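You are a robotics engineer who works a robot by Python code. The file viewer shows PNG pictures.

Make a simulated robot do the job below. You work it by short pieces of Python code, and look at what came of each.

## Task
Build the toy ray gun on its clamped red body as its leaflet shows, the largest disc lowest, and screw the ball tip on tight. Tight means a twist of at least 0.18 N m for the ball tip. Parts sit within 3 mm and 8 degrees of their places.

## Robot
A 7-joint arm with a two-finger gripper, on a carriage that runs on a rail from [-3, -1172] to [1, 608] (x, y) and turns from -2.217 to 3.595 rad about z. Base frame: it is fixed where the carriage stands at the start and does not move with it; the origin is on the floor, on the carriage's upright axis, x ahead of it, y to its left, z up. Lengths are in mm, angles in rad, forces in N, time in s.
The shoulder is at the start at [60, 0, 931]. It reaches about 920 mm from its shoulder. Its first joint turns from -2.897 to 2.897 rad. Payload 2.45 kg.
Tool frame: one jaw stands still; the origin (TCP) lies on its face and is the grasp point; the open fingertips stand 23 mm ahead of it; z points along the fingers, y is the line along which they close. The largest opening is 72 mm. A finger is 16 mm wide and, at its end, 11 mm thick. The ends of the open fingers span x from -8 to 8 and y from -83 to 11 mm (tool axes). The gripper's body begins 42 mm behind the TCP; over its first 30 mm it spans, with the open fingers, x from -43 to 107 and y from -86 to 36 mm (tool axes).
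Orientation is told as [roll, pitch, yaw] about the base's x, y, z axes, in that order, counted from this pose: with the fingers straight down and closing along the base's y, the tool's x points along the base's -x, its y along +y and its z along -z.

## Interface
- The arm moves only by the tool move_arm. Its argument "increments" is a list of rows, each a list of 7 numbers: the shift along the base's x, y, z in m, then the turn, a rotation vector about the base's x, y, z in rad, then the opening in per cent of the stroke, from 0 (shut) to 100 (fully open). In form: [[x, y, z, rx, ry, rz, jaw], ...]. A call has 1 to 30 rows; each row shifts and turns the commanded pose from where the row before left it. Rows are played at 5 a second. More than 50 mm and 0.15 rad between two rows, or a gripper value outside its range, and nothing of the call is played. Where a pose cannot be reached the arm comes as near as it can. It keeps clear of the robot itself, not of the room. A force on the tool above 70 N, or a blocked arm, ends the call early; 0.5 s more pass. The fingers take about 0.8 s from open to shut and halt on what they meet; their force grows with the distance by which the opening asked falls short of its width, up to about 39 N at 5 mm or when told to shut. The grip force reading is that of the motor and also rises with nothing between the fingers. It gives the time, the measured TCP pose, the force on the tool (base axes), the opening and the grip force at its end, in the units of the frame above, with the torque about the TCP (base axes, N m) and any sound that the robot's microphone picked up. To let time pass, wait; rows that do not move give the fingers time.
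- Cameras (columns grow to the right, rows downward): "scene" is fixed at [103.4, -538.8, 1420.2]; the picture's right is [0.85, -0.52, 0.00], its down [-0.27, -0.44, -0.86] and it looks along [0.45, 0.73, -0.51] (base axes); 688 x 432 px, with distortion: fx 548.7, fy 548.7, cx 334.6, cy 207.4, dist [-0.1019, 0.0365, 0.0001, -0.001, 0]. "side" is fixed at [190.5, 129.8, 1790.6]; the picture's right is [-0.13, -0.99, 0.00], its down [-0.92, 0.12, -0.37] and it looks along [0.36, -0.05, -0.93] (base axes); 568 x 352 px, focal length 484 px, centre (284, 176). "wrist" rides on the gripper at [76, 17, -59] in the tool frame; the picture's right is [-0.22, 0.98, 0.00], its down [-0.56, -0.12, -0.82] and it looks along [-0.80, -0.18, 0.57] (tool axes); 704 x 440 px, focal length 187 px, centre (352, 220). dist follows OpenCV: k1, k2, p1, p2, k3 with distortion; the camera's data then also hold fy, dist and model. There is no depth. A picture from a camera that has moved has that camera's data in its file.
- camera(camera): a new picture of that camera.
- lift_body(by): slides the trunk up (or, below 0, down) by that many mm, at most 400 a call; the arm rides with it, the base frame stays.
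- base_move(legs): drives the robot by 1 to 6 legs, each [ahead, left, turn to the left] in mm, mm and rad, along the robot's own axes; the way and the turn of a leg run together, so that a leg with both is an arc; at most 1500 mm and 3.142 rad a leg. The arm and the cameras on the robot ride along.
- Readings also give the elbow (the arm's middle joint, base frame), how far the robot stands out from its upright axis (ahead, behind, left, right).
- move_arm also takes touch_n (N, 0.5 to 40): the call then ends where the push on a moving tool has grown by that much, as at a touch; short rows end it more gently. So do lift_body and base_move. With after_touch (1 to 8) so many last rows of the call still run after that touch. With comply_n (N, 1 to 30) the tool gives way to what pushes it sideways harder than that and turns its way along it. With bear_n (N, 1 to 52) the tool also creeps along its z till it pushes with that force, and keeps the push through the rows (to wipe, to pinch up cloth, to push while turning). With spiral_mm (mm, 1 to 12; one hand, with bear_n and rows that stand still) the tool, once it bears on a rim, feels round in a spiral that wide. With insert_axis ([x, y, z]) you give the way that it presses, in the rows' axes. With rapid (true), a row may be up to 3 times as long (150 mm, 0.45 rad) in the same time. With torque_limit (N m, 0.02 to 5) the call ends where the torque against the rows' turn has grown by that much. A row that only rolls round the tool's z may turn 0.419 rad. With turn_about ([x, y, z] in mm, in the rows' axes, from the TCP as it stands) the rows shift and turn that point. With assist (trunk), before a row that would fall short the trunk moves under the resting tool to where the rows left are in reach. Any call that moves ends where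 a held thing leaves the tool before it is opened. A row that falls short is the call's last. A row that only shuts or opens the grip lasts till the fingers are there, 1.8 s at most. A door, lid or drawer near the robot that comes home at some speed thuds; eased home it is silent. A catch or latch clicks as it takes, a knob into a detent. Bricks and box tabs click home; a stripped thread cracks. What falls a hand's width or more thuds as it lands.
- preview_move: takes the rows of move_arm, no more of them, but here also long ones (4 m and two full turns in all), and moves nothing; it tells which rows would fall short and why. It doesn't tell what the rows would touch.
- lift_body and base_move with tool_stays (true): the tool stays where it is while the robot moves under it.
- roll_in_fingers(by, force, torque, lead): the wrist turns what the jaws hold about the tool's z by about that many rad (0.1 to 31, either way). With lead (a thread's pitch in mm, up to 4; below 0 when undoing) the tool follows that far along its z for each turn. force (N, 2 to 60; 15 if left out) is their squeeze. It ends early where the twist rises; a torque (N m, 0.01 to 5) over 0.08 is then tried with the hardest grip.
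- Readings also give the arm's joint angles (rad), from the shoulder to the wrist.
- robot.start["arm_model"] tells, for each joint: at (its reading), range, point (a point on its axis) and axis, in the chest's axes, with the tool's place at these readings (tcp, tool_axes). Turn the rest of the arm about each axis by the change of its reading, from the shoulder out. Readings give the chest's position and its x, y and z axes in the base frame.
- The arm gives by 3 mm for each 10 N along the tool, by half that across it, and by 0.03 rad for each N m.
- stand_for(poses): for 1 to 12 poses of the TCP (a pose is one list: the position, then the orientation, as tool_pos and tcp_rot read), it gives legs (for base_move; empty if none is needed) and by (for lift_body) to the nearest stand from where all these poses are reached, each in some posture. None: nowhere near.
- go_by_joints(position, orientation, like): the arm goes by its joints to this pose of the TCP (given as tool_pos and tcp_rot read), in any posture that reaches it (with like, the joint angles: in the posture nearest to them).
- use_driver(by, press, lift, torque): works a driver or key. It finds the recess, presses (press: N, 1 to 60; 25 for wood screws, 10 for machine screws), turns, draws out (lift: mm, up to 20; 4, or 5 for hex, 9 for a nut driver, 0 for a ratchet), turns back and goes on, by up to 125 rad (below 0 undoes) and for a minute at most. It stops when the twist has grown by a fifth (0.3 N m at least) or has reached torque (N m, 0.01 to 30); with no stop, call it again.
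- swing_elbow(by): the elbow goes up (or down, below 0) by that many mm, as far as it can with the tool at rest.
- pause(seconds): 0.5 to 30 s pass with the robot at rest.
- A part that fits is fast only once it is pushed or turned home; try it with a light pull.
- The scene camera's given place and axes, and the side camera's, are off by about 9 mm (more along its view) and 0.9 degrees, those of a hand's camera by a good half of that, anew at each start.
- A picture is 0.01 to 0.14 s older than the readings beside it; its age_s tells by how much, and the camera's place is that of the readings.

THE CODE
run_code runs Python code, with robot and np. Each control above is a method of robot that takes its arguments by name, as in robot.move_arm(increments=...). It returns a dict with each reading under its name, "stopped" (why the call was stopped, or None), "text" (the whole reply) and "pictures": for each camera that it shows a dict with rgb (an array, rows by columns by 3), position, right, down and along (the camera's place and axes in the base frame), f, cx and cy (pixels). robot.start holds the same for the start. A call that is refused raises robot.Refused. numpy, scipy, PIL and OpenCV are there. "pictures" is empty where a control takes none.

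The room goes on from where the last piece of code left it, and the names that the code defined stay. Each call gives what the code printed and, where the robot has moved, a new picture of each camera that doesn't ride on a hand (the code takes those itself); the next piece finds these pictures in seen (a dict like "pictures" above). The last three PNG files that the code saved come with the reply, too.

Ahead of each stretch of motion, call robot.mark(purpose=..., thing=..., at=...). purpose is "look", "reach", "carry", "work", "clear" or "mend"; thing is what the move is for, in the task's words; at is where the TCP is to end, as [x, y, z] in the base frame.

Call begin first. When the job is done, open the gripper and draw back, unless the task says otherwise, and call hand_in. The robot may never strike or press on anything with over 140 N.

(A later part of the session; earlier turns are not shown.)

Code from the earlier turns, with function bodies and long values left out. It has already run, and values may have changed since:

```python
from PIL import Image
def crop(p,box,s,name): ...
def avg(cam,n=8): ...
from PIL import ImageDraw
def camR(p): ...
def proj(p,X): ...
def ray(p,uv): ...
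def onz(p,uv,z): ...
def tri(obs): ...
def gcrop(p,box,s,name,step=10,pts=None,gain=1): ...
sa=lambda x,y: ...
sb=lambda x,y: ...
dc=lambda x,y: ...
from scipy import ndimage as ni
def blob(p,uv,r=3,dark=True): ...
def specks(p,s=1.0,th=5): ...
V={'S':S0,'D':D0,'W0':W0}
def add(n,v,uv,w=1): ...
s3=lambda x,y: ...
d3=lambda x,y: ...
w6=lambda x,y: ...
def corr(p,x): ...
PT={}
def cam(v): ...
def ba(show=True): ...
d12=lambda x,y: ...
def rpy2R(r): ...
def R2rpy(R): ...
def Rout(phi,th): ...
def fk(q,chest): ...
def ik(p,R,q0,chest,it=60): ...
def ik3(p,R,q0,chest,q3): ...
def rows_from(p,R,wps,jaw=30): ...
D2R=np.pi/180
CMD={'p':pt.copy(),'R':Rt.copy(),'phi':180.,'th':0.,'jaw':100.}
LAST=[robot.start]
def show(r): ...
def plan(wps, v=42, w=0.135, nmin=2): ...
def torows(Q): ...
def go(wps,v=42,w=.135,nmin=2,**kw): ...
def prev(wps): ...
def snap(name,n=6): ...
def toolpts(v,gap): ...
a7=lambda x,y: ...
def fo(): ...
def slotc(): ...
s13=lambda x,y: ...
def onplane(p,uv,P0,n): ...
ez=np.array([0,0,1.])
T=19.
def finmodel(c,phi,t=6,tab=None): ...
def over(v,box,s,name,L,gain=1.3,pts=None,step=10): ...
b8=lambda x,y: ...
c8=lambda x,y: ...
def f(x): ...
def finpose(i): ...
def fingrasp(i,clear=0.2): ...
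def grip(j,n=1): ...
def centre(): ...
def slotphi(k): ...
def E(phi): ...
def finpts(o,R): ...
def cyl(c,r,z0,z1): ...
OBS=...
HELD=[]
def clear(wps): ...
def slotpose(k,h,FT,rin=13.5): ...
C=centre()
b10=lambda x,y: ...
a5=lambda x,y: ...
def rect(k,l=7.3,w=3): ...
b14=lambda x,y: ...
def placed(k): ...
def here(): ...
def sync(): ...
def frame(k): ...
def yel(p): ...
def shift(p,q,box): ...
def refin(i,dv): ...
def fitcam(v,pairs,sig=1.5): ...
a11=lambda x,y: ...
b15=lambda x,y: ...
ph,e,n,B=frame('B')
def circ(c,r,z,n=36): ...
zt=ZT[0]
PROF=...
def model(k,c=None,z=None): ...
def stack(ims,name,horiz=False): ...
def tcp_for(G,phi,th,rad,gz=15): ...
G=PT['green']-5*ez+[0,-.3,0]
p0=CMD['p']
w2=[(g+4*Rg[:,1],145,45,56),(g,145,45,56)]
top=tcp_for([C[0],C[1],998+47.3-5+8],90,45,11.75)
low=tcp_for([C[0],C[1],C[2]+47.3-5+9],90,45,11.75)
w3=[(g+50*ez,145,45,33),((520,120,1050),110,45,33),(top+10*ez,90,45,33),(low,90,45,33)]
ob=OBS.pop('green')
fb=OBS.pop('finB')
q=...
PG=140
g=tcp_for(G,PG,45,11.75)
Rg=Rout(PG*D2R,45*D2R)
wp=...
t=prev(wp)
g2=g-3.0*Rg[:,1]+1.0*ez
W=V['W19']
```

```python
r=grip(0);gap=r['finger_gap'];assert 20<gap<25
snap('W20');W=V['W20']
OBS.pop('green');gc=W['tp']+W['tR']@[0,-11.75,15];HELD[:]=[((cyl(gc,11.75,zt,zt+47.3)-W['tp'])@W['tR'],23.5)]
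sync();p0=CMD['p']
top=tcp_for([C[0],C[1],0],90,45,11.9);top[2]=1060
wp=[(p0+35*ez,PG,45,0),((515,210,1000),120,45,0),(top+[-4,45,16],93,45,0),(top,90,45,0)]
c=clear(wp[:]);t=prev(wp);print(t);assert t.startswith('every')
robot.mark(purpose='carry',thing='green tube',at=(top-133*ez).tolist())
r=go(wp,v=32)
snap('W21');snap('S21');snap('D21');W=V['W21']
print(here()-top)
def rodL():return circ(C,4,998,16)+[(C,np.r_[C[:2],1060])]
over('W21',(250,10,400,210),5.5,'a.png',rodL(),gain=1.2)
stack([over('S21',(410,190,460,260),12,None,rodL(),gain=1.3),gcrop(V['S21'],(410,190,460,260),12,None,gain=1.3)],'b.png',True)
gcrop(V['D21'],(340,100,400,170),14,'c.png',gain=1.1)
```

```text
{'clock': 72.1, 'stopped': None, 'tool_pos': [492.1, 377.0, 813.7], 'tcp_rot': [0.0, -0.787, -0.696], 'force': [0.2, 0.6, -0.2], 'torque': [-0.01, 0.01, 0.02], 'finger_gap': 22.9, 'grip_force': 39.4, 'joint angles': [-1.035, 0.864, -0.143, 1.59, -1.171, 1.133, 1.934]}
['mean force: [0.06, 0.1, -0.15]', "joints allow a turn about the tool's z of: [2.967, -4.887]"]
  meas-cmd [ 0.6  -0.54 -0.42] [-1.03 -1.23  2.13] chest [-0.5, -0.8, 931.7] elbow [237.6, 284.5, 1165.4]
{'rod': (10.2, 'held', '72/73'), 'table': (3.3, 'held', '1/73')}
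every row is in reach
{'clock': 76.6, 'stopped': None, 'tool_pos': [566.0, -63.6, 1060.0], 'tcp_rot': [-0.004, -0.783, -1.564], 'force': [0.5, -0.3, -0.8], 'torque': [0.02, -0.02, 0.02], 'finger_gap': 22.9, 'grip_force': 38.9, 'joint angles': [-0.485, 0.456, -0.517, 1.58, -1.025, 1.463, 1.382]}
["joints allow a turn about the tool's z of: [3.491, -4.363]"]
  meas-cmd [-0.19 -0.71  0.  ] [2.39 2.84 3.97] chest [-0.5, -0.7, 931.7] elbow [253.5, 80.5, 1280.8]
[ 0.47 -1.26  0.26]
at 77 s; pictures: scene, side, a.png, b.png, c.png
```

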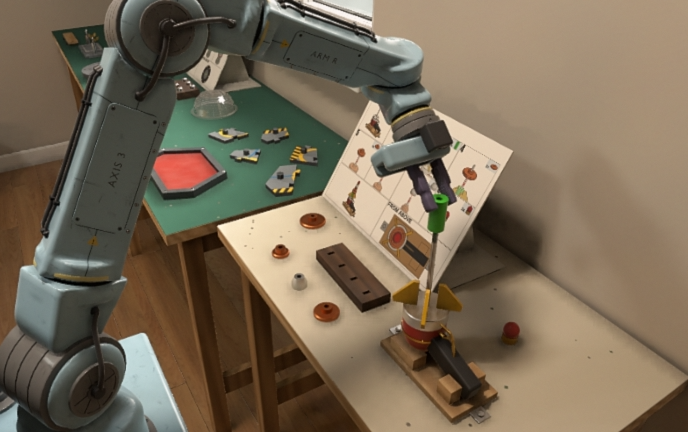

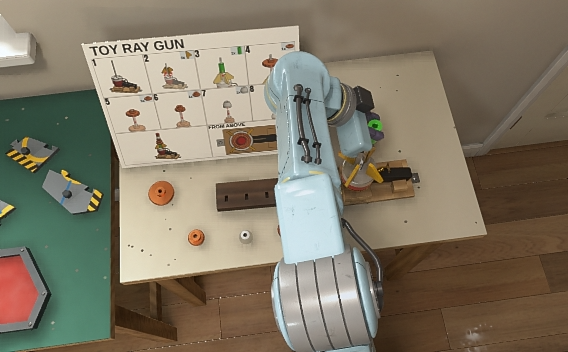

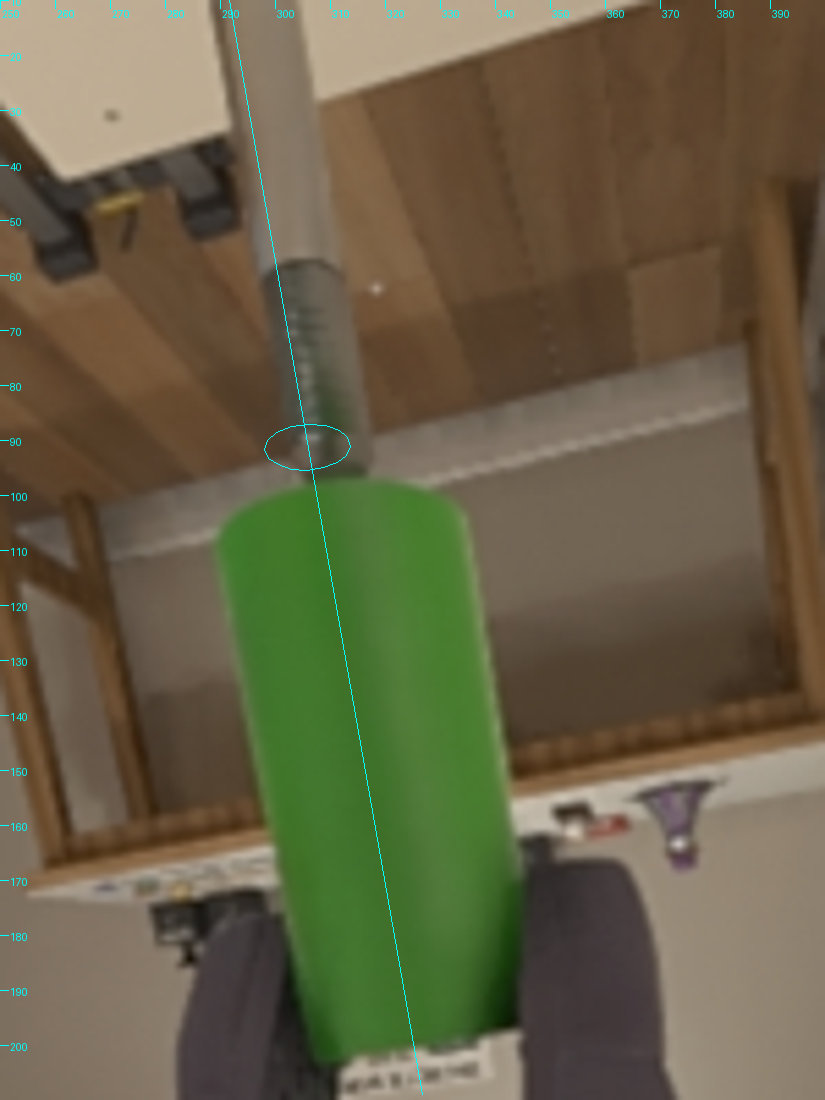

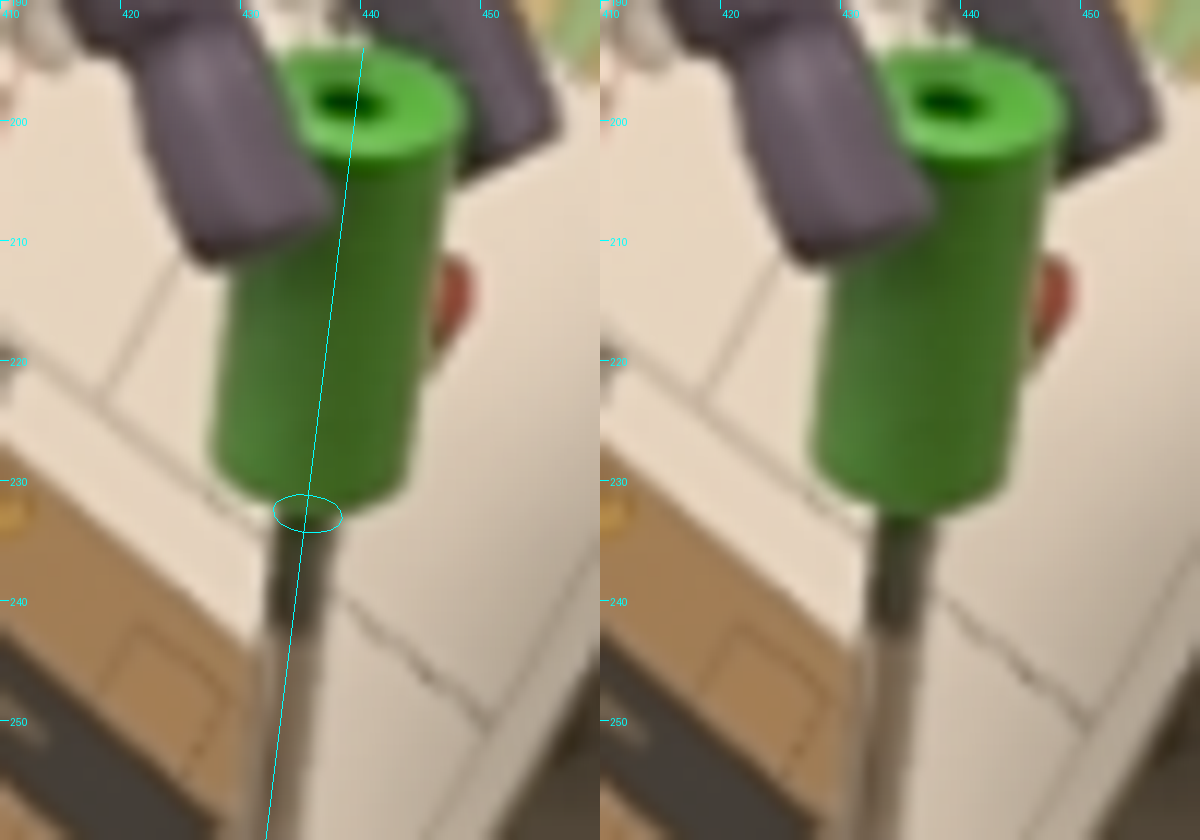

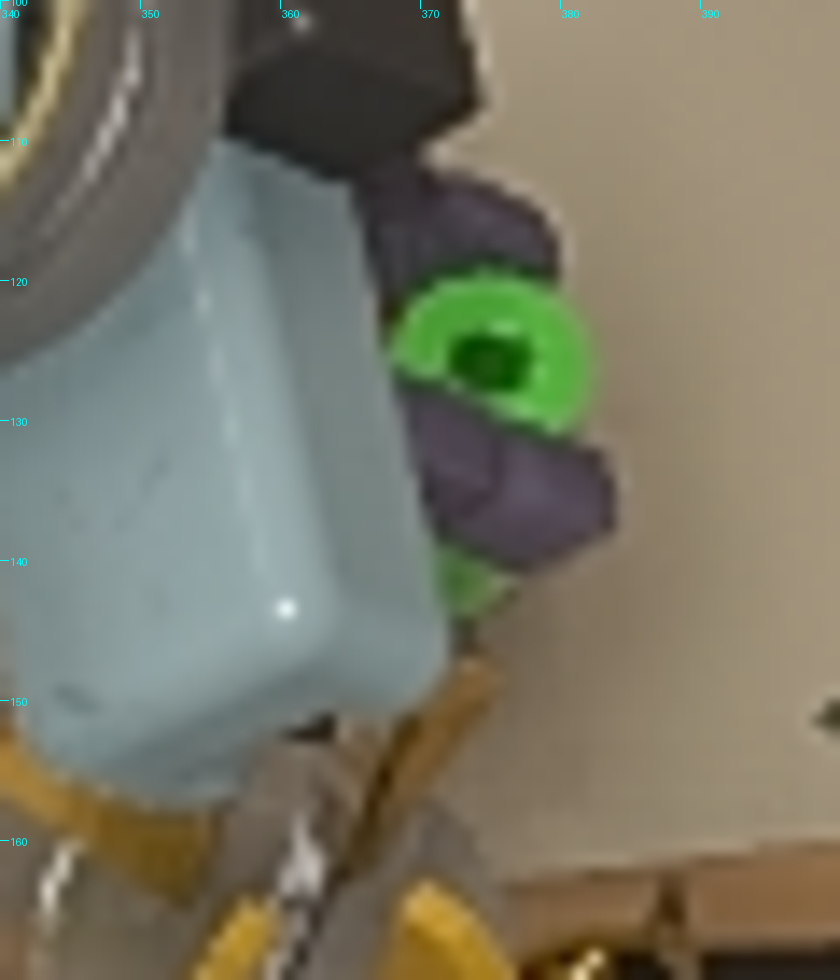

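```python
def sample(v,c,ss,zs):
    p=cam(v);d=np.array(c[:2])-p['position'][:2];d/=np.linalg.norm(d);t=np.array([d[1],-d[0]])
    Sg,Z=np.meshgrid(ss,zs);X=np.stack([c[0]+Sg*t[0],c[1]+Sg*t[1],Z],-1).reshape(-1,3);uv=proj(p,X)-.5
    return np.stack([ni.map_coordinates(p['rgb'][...,k].astype(float),[uv[:,1],uv[:,0]],order=3,mode='nearest') for k in range(3)],-1).reshape(len(zs),len(ss),3),t
def edges(v,c,z0,z1,r,win=2.5,off=0):
    ss=np.arange(-r-6,r+6,.05)+off;a,t=sample(v,c,ss,np.linspace(z0,z1,25));g=np.linalg.norm(np.gradient(ni.gaussian_filter1d(a.mean(0),6,axis=0),axis=0),axis=1)
    o=[]
    for sg in(-1,1):
        m=np.abs(ss-off-sg*r)<win;o.append(ss[m][np.argmax(g[m])])
    return (o[0]+o[1])/2,(o[1]-o[0]),t
def rectv(v,c,z0,z1,w=30,s=8,gain=1.2):
    a,t=sample(v,c,np.arange(-w,w,1/s),np.arange(z1,z0,-1/s));im=Image.fromarray((255*np.clip(a/255,0,1)**(1/gain)).astype(np.uint8));d=ImageDraw.Draw(im)
    for z in range(int(-(-z0//10)*10),int(z1),10):d.line([(0,(z1-z)*s),(10,(z1-z)*s)],fill=(0,255,255));d.text((12,(z1-z)*s-5),str(z),fill=(0,255,255));d.line([(w*s-2,(z1-z)*s),(w*s+2,(z1-z)*s)],fill=(0,255,255))
    for x in range(-(w//5)*5,w,5):d.line([((x+w)*s,0),((x+w)*s,8)],fill=(0,255,255));d.text(((x+w)*s,10),str(x),fill=(0,255,255))
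    return im
def axis(vs,z0,z1,r,offs=(0,0),win=2.5):
    m=[edges(v,C,z0,z1,r,win,o) for v,o in zip(vs,offs)];print([(round(a,2),round(b,2)) for a,b,t in m])
    return np.linalg.solve(np.array([t for a,b,t in m]),[a for a,b,t in m])
vs=('W21','S21')
a0=axis(vs,983,993,3.8,(-1.5,0));a1=axis(vs,1009,1020,11.75);a2=axis(vs,1025,1035,11.75);a3=axis(vs,962,975,4,(-1.5,0));print(a0,a3,a1,a2)
stack([rectv(v,C,955,1065) for v in vs],'a.png',True)
```

```text
[(np.float64(-3.22), np.float64(6.05)), (np.float64(-0.15), np.float64(7.3))]
[(np.float64(-2.25), np.float64(23.9)), (np.float64(-0.55), np.float64(23.1))]
[(np.float64(-1.8), np.float64(23.0)), (np.float64(1.1), np.float64(26.2))]
[(np.float64(-2.15), np.float64(7.8)), (np.float64(1.08), np.float64(5.25))]
[5.   5.44] [2.59 1.15] [3.77 4.73] [2.04 0.54]
at 77 s; pictures: a.png
```

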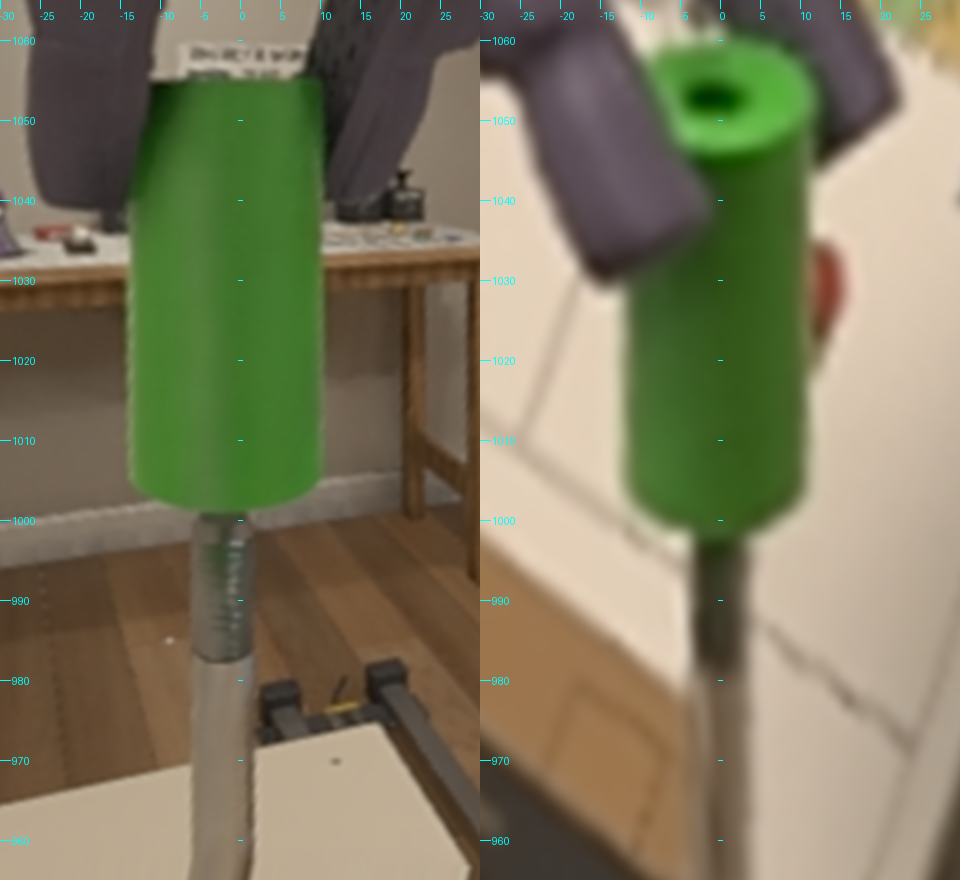

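```python
X,er=tri([(cam('D21'),blob(V['D21'],(375,125.9),3.5)),(cam('S21'),(439.3,198.5))]);print(X-[C[0],C[1],0],er)
d=np.array([-.15,-.5,0])
p0=CMD['p']+d
robot.mark(purpose='carry',thing='green tube',at=(top-133*ez).tolist())
r=go([(p0-2*ez,90,45,0),(p0-20*ez,90,45,0)],v=2.5,touch_n=4)
print(here()-top)
snap('W22');snap('S22')
stack([rectv(v,C,955,1065) for v in('W22','S22')],'a.png',True)
```

```text
[  -0.25    0.52 1052.97] [array([-0. ,  0.1]), array([ 0.1, -0. ])]
{'clock': 78.9, 'stopped': None, 'tool_pos': [566.2, -63.0, 1039.3], 'tcp_rot': [0.001, -0.788, -1.573], 'force': [1.5, -2.0, -0.9], 'torque': [-0.1, -0.14, 0.07], 'finger_gap': 22.9, 'grip_force': 38.8, 'joint angles': [-0.485, 0.473, -0.511, 1.616, -1.014, 1.417, 1.442]}
["joints allow a turn about the tool's z of: [3.491, -4.538]"]
  meas-cmd [ 0.16  0.39 -0.7 ] [-2.6 -0.7 -1.5] chest [-0.4, -0.9, 931.7] elbow [260.3, 82.8, 1274.5]
[  0.14  -0.69 -20.43]
at 79 s; pictures: scene, side, a.png
```

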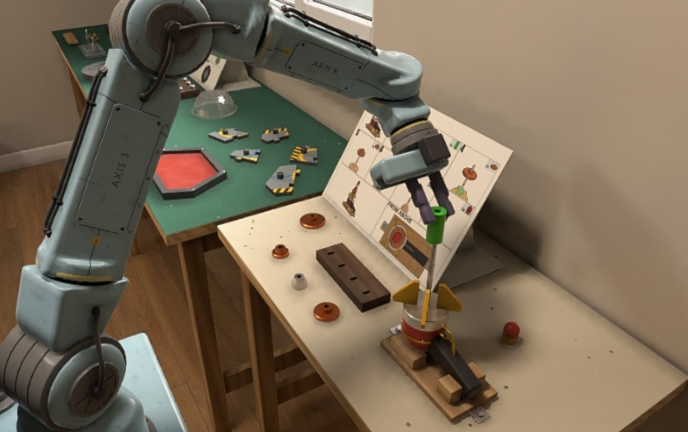

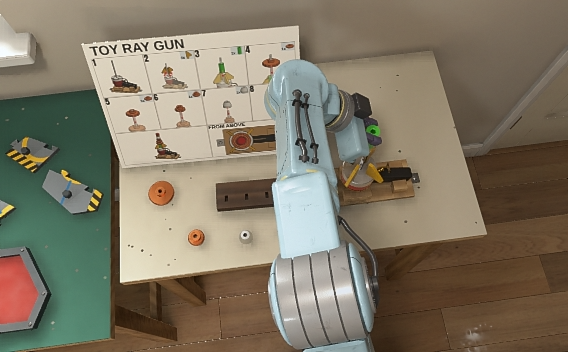

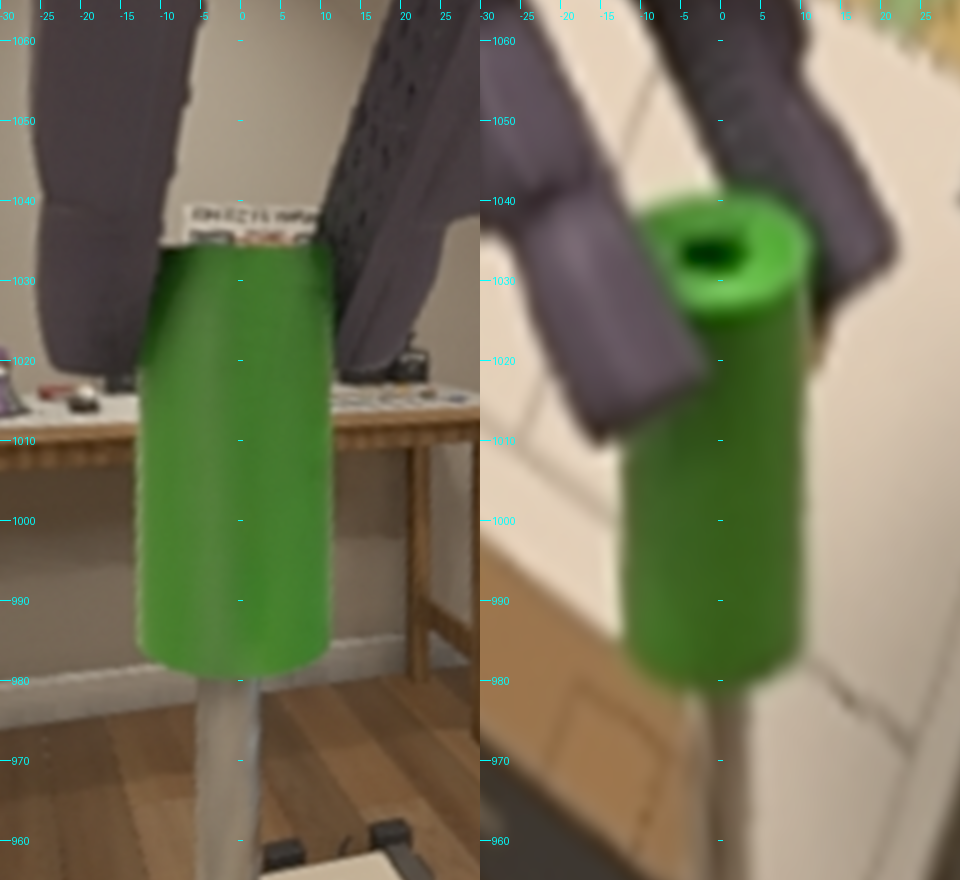

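```python
p0=CMD['p']+[.3,-.4,0]
r=go([(p0-8*ez,90,45,0),(p0-111.5*ez,90,45,0)],v=5,touch_n=9)
print(here()-top)
snap('W23');snap('S23')
stack([rectv(v,C,855,1005,w=45,s=6) for v in('W23','S23')],'a.png',True)
```

```text
{'clock': 84.3, 'stopped': None, 'tool_pos': [565.4, -63.9, 929.3], 'tcp_rot': [-0.003, -0.785, -1.569], 'force': [1.9, -2.4, -0.6], 'torque': [-0.04, -0.02, 0.07], 'finger_gap': 22.9, 'grip_force': 39.0, 'joint angles': [-0.443, 0.606, -0.45, 1.77, -0.972, 1.152, 1.737]}
["joints allow a turn about the tool's z of: [3.491, -4.887]"]
  meas-cmd [-0.94 -0.11  0.8 ] [ 0.4   2.12 -0.32] chest [-0.1, -1.1, 931.2] elbow [303.2, 97.6, 1246.8]
[  -0.34   -1.36 -130.7 ]
at 84 s; pictures: scene, side, a.png
```

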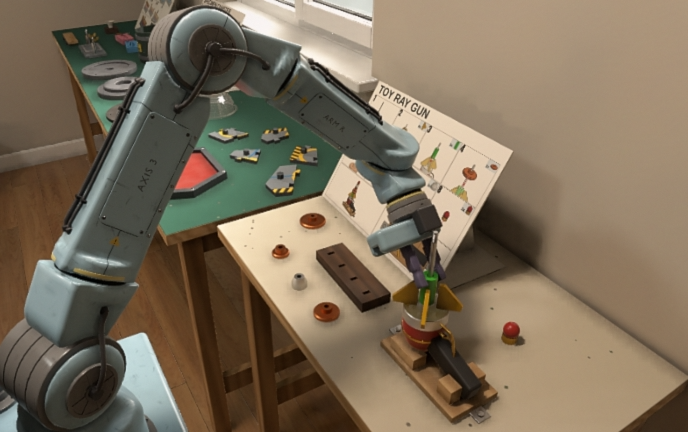

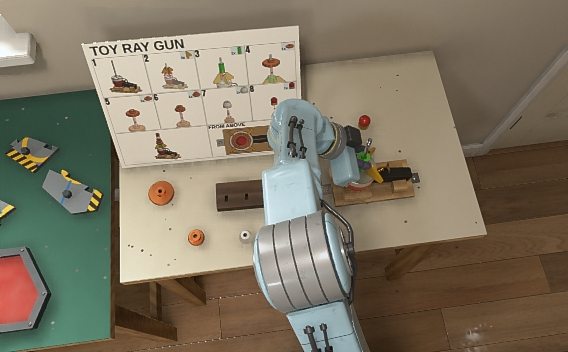

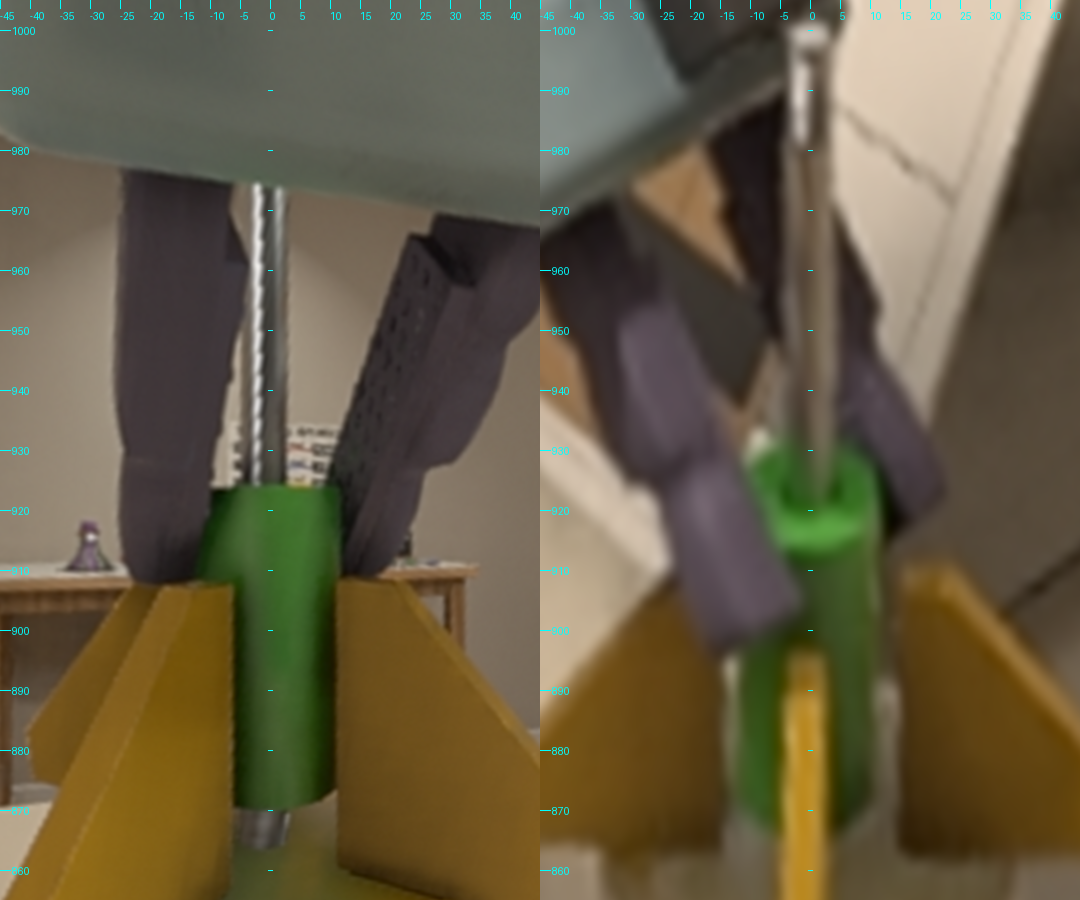

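```python
HELD.clear();Rg=CMD['R'];p0=CMD['p']
PD=135
def vgrasp(k,h,rad,phi=PD):return tcp_for([PT[k][0],PT[k][1],zt+h],phi,0,rad,23)
g=vgrasp('big',10,10);Rv=Rout(PD*D2R,0)
wp=[(p0+2.5*Rg[:,1]-4*Rg[:,2]+6*ez,90,45,45),(p0+3*Rg[:,1]-45*Rg[:,2]+10*ez,90,45,48),((575,200,930),118,16,52),(g+7*Rv[:,1]+50*ez+[-3,-14,0],PD,0,52),(g+7*Rv[:,1]+22*ez,PD,0,52)]
t=prev(wp);print(t);assert t.startswith('every')
robot.mark(purpose='clear',thing='green tube',at=wp[1][0].tolist())
grip(45);OBS['tube']=cyl(C,11.75,865,912.5);clear(wp);r=go(wp[:2],v=20)
assert clear(wp[2:])>8
robot.mark(purpose='reach',thing='largest disc',at=g.tolist())
r=go(wp[2:],v=38)
snap('W24');snap('S24');snap('D24')
print(Rv.T@(here()-g))
over('W24',(250,80,430,260),6,'a.png',model('big'),gain=1.2)
gcrop(V['S24'],(380,220,480,345),8,'b.png',gain=1.3,pts=proj(cam('S24'),[a for a,b in circ(C,11.75,912.4,16)]))
```

```text
every row is in reach
{'clock': 84.9, 'stopped': None, 'tool_pos': [566.4, -63.5, 928.2], 'tcp_rot': [-0.003, -0.785, -1.569], 'force': [0.4, -0.3, 0.9], 'torque': [0.01, 0.01, 0.01], 'finger_gap': 32.9, 'grip_force': 0.1, 'joint angles': [-0.443, 0.606, -0.45, 1.768, -0.972, 1.152, 1.737]}
['mean force: [0.64, -0.75, 0.08]', "joints allow a turn about the tool's z of: [3.491, -4.887]"]
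  meas-cmd [ 0.06  0.29 -0.3 ] [ 0.4   2.12 -0.32] chest [-0.2, -1.0, 931.2] elbow [303.2, 97.6, 1246.8]
{'rod': (6.6, 'block', '1/66'), 'finC': (6.0, 'ff', '1/66'), 'finD': (5.2, 'ff', '1/66'), 'finA': (8.3, 'mf', '1/66'), 'big': (15.7, 'ff', '66/66'), 'table': (32.0, 'ff', '66/66'), 'finB': (8.6, 'mf', '1/66'), 'tube': (1.2, 'ff', '1/66')}
{'clock': 86.5, 'stopped': None, 'tool_pos': [570.1, -31.3, 970.9], 'tcp_rot': [-0.003, -0.785, -1.569], 'force': [-0.5, -0.3, -0.9], 'torque': [-0.01, -0.01, -0.02], 'finger_gap': 35.7, 'grip_force': 0.0, 'joint angles': [-0.503, 0.562, -0.456, 1.691, -0.981, 1.312, 1.632]}
["joints allow a turn about the tool's z of: [3.491, -4.712]"]
  meas-cmd [0.76 0.67 0.58] [ 0.4   2.12 -0.32] chest [-0.2, -1.0, 931.2] elbow [281.2, 102.3, 1258.2]
{'rod': (22.5, 'ff', '1/59'), 'big': (15.7, 'ff', '59/59'), 'table': (32.0, 'ff', '59/59')}
{'clock': 89.7, 'stopped': None, 'tool_pos': [607.3, 372.1, 815.6], 'tcp_rot': [-0.007, -0.004, -0.788], 'force': [0.6, 0.4, -0.1], 'torque': [0.0, 0.03, -0.05], 'finger_gap': 35.7, 'grip_force': 0.0, 'joint angles': [-0.538, 0.998, 0.131, 1.082, -0.48, 1.264, 1.108]}
["joints allow a turn about the tool's z of: [3.316, -4.363]"]
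  meas-cmd [-0.99  0.29  0.41] [-7.78  2.13 -2.62] chest [-0.2, -1.0, 931.0] elbow [370.0, 187.9, 1119.7]
[  0.24   6.94 -21.78]
at 90 s; pictures: scene, side, a.png, b.png
```

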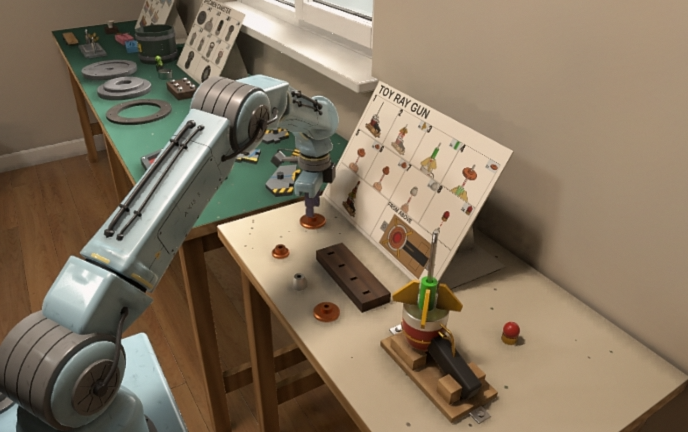

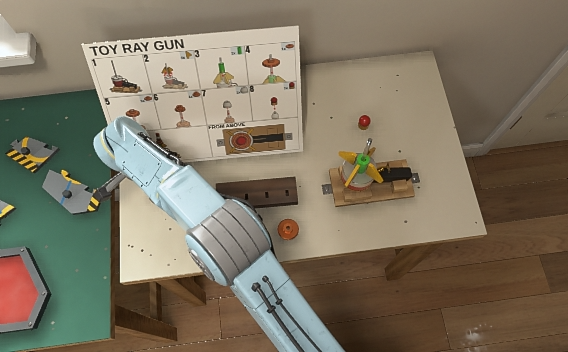

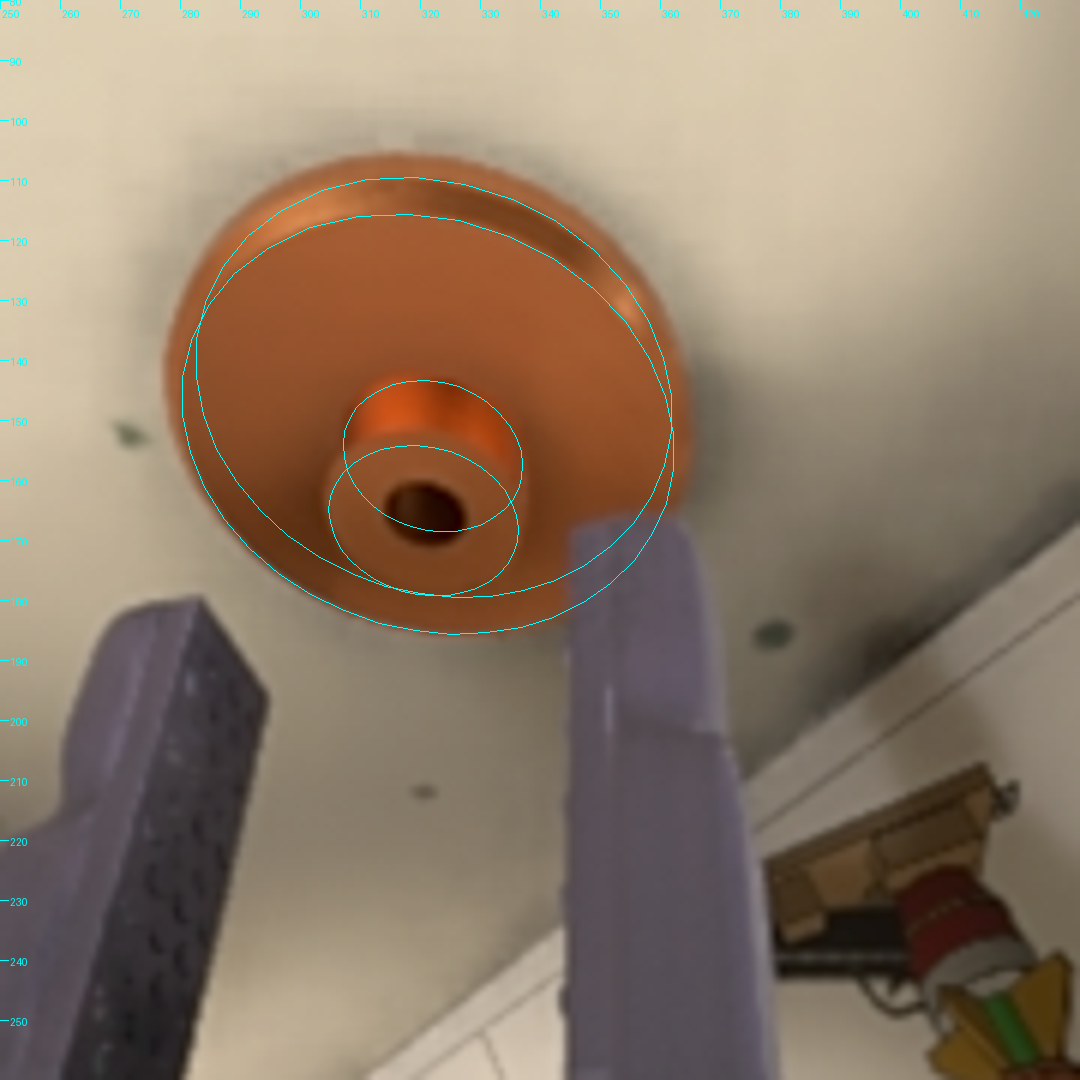

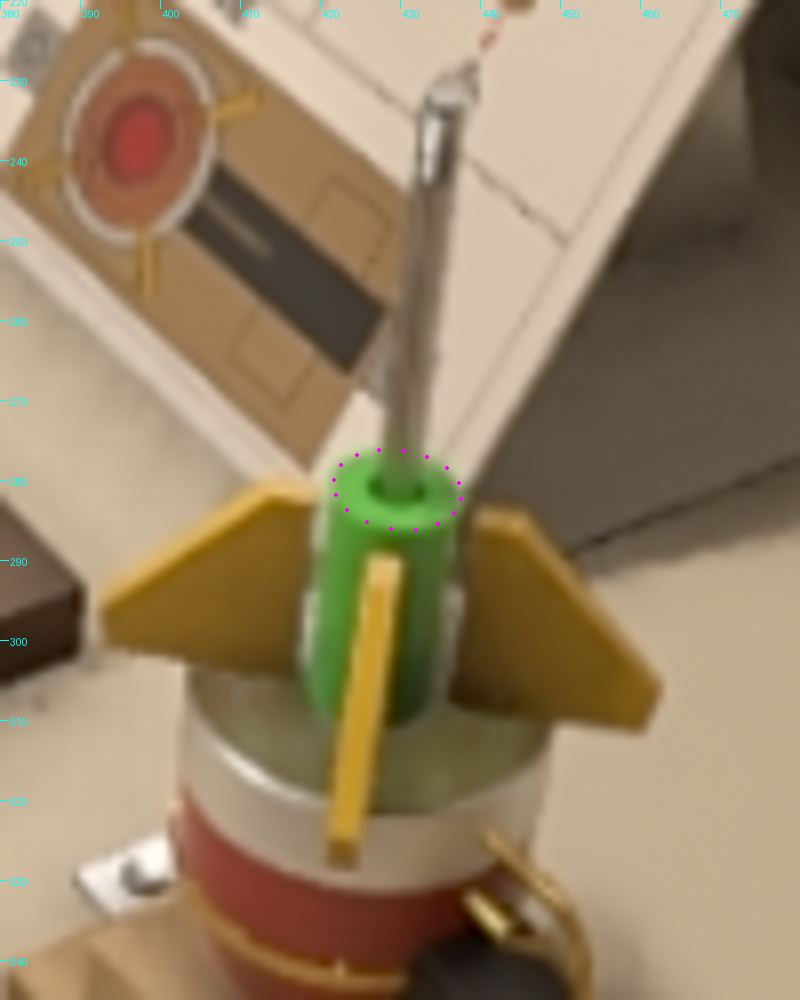

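```python
p1=CMD['p']-6.0*Rv[:,1]+.5*Rv[:,0]-21.8*ez
r=go([(p1+3.5*Rv[:,1]+4*ez,PD,0,50),(p1,PD,0,44)],v=8)
assert not r['stopped'] and np.linalg.norm(r['force'])<4
r=grip(0);gap=r['finger_gap'];assert 18<gap<24
snap('W25');W=V['W25'];hp=here();print(Rv.T@(hp-g))
PROF['big']=[(28.5,0),(28.5,7),(10.7,7),(10.7,18)]
over('W25',(250,110,400,260),6,'c.png',model('big',hp-10.7*Rv[:,1]),gain=1.4)
HELD[:]=[((OBS.pop('big')-hp)@W['tR'],gap)]
sync();p0=CMD['p'];HB=hp[2]-zt
top=tcp_for([C[0],C[1],0],PD,0,gap/2+.2);top[2]=1000+HB+8
wp=[(p0+40*ez+[-2,-4,0],PD,0,0),((580,170,990),PD,0,0),(top+[3,55,14],PD,0,0),(top,PD,0,0)]
c=clear(wp);t=prev(wp);print(t);assert t.startswith('every')
robot.mark(purpose='carry',thing='largest disc',at=[top[0],top[1],961])
r=go(wp,v=36)
snap('W26');snap('S26');snap('D26')
print(Rv.T@(here()-top))
stack([rectv(v,C,925,1045,w=35,s=7) for v in('W26','S26')],'a.png',True)
gcrop(V['W26'],(250,60,400,240),6,'b.png',gain=1.3)
```

```text
{'clock': 91.1, 'stopped': None, 'tool_pos': [604.8, 368.2, 794.1], 'tcp_rot': [-0.001, -0.003, -0.787], 'force': [-0.8, 0.8, 0.1], 'torque': [0.03, -0.01, -0.03], 'finger_gap': 31.6, 'grip_force': 0.0, 'joint angles': [-0.534, 1.007, 0.131, 1.133, -0.461, 1.189, 1.138]}
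["joints allow a turn about the tool's z of: [3.316, -4.363]"]
  meas-cmd [1.11 0.28 0.71] [-2.83 -1.41 -1.6 ] chest [-0.3, -1.0, 931.0] elbow [371.5, 188.0, 1115.6]
{'clock': 91.8, 'stopped': None, 'tool_pos': [604.8, 368.2, 794.1], 'tcp_rot': [-0.001, -0.003, -0.787], 'force': [0.1, 0.1, -0.4], 'torque': [-0.03, -0.01, -0.01], 'finger_gap': 19.7, 'grip_force': 39.0, 'joint angles': [-0.534, 1.007, 0.131, 1.133, -0.463, 1.189, 1.138]}
['mean force: [0.0, 0.05, 0.03]', "joints allow a turn about the tool's z of: [3.316, -4.363]"]
  meas-cmd [1.11 0.28 0.71] [-2.83 -1.41 -1.6 ] chest [-0.2, -1.0, 931.0] elbow [370.2, 188.7, 1115.0]
[-0.02  2.14 -0.24]
{'rod': (16.2, 'held', '71/71'), 'table': (3.4, 'held', '1/71')}
every row is in reach
{'clock': 95.8, 'stopped': None, 'tool_pos': [558.5, -67.5, 1041.0], 'tcp_rot': [-0.003, -0.003, -0.787], 'force': [-0.8, -0.3, -0.7], 'torque': [0.0, 0.01, 0.04], 'finger_gap': 19.7, 'grip_force': 39.0, 'joint angles': [0.162, 0.375, 0.044, 1.532, -0.443, 1.463, 0.25]}
["joints allow a turn about the tool's z of: [4.538, -3.491]"]
  meas-cmd [-2.89 -1.11 -0.24] [-4.24  0.   -1.61] chest [0.3, -0.8, 931.6] elbow [242.3, -29.7, 1293.5]
[ 1.04 -2.1   0.2 ]
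at 96 s; pictures: scene, side, c.png, a.png, b.png
```

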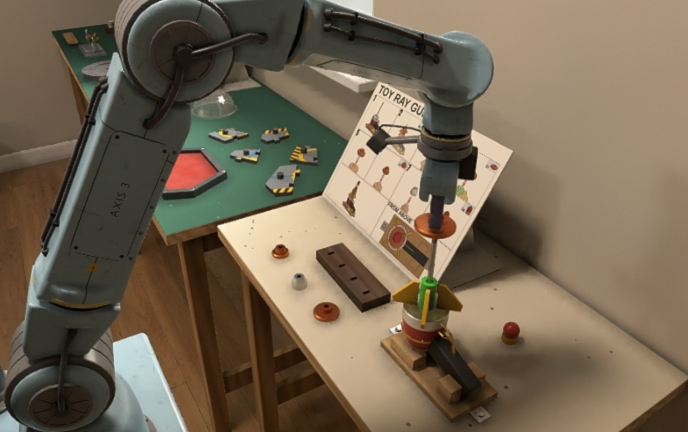

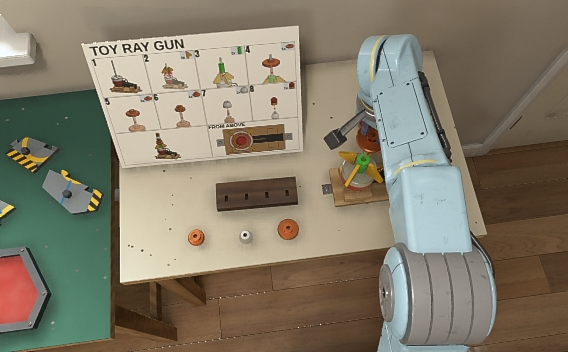

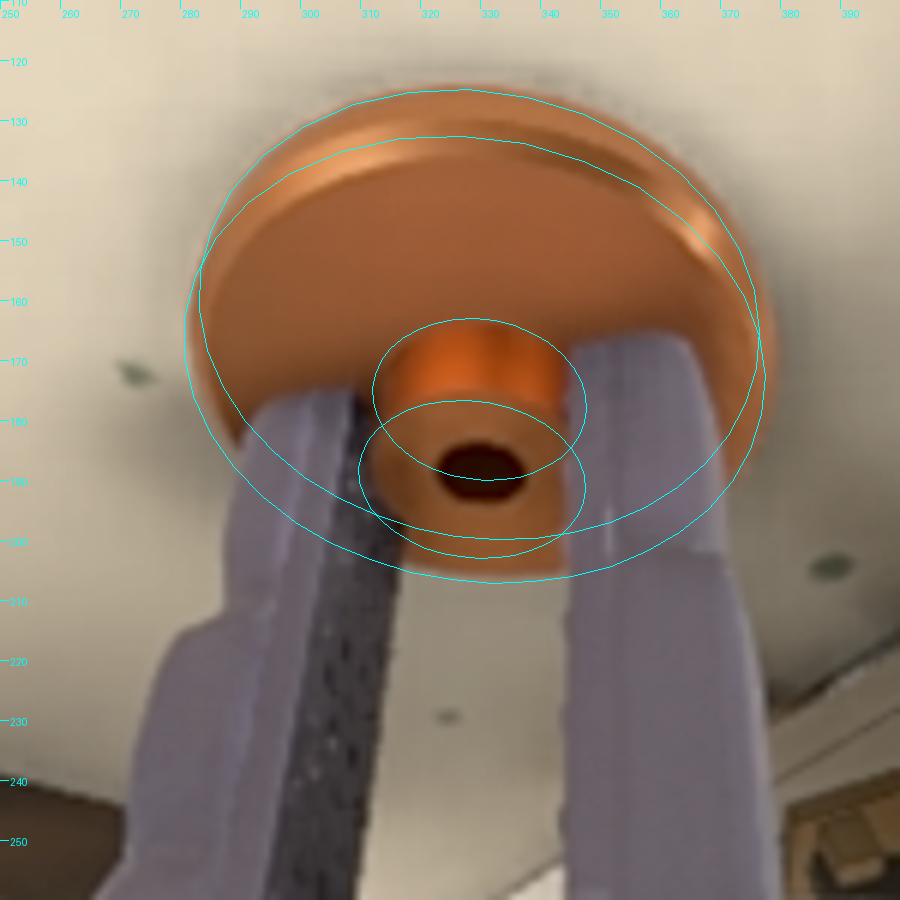

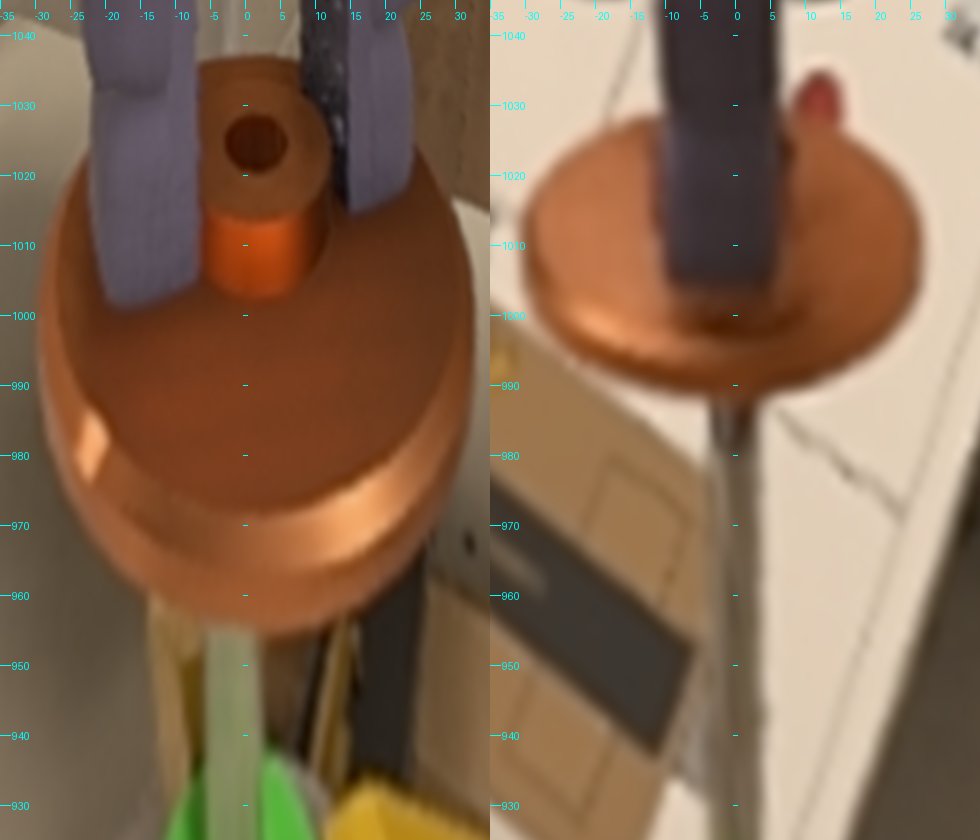

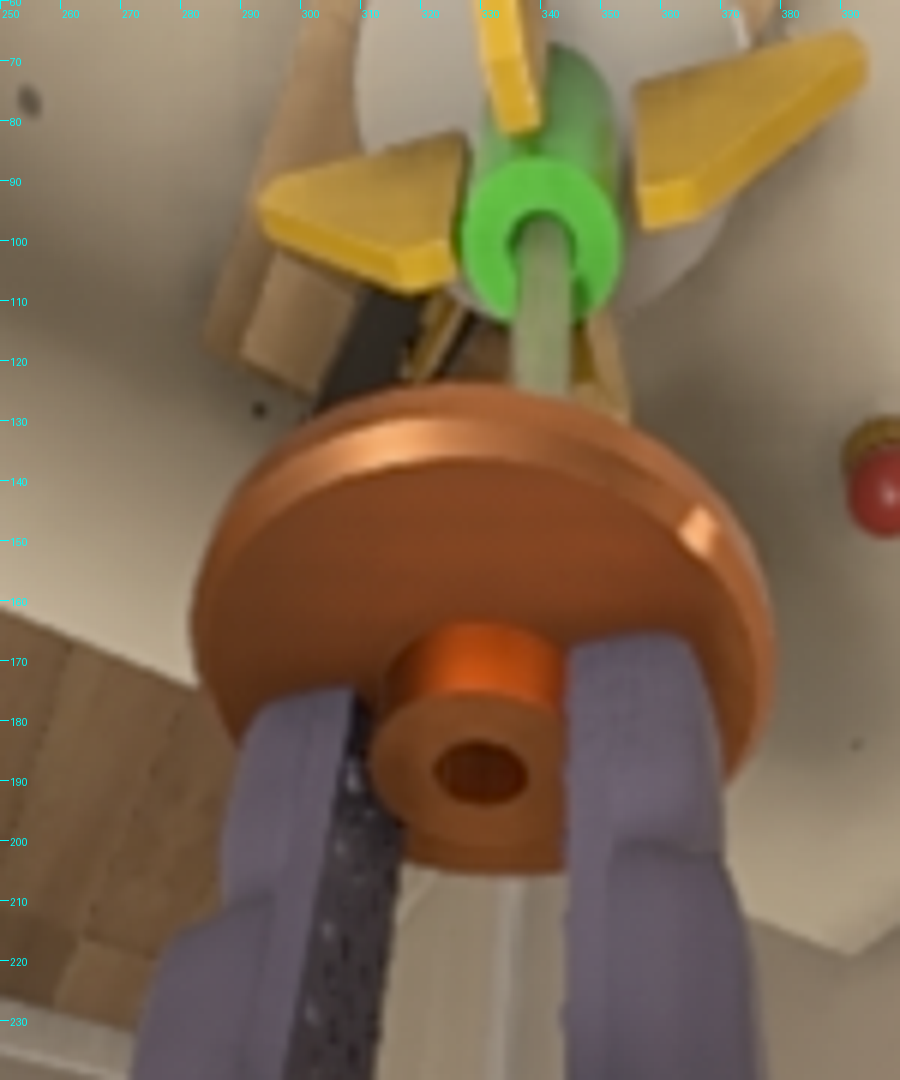

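```python
def discoff(i,R_,zb,zr=(942,953)):
    w,s='W%d'%i,'S%d'%i
    rw=edges(w,C,zr[0],zr[1],3.9,2.5,-1);rs=edges(s,C,min(zb-R_*.7-8,984),min(zb-R_*.7-3,992),3.7,1.2)
    hole=blob(V[w],proj(cam(w),V[w]['tp']+V[w]['tR']@[0,-10,15.5])[0],9);X=onz(cam(w),hole,zb+18);dw=(X[:2]-C[:2])@rw[2]
    ds=edges(s,C,zb,zb+4,R_,4);dw2=edges(w,C,zb-8,zb-2,R_*1.05,4,dw)
    print('rod',rw[:2],rs[:2],'disc',dw,dw2[:2],ds[:2],'hole',hole)
    return np.r_[np.linalg.solve(np.array([rw[2],rs[2]]),[rw[0]-(dw+dw2[0])/2,-.15-ds[0]]),0]
d=discoff(26,28.5,1007);print(d)
assert np.linalg.norm(d)<5
r=go([(CMD['p']+d-3*ez,PD,0,0)],v=3)
snap('W27');snap('S27');d=discoff(27,28.5,1004);print(d)
stack([rectv(v,C,925,1045,w=35,s=7) for v in('W27','S27')],'a.png',True)
```

```text
rod (np.float64(-1.7499999999998703), np.float64(7.900000000000112)) (np.float64(-0.12499999999986322), np.float64(7.250000000000103)) disc 1.3629785583880896 (np.float64(2.912978558385964), np.float64(59.64999999999661)) (np.float64(-1.9750000000018488), np.float64(57.64999999999672)) hole [330.46 188.83]
[3.71 1.24 0.  ]
{'clock': 97.0, 'stopped': None, 'tool_pos': [562.2, -64.8, 1038.3], 'tcp_rot': [-0.003, -0.003, -0.787], 'force': [-0.1, 0.4, -0.4], 'torque': [0.0, 0.01, 0.02], 'finger_gap': 19.7, 'grip_force': 39.5, 'joint angles': [0.157, 0.386, 0.044, 1.524, -0.443, 1.459, 0.257]}
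["joints allow a turn about the tool's z of: [4.538, -3.491]"]
  meas-cmd [-2.91  0.35  0.06] [-4.24  0.   -1.61] chest [0.3, -0.8, 931.6] elbow [246.5, -28.7, 1292.9]
rod (np.float64(-2.1249999999998757), np.float64(7.75000000000011)) (np.float64(-0.249999999999865), np.float64(7.900000000000112)) disc -3.542218347176627 (np.float64(-2.767218347178712), np.float64(61.09999999999653)) (np.float64(-0.600000000001927), np.float64(56.69999999999678)) hole [330.59 188.75]
[-0.6  -1.28  0.  ]
at 97 s; pictures: scene, side, a.png
```

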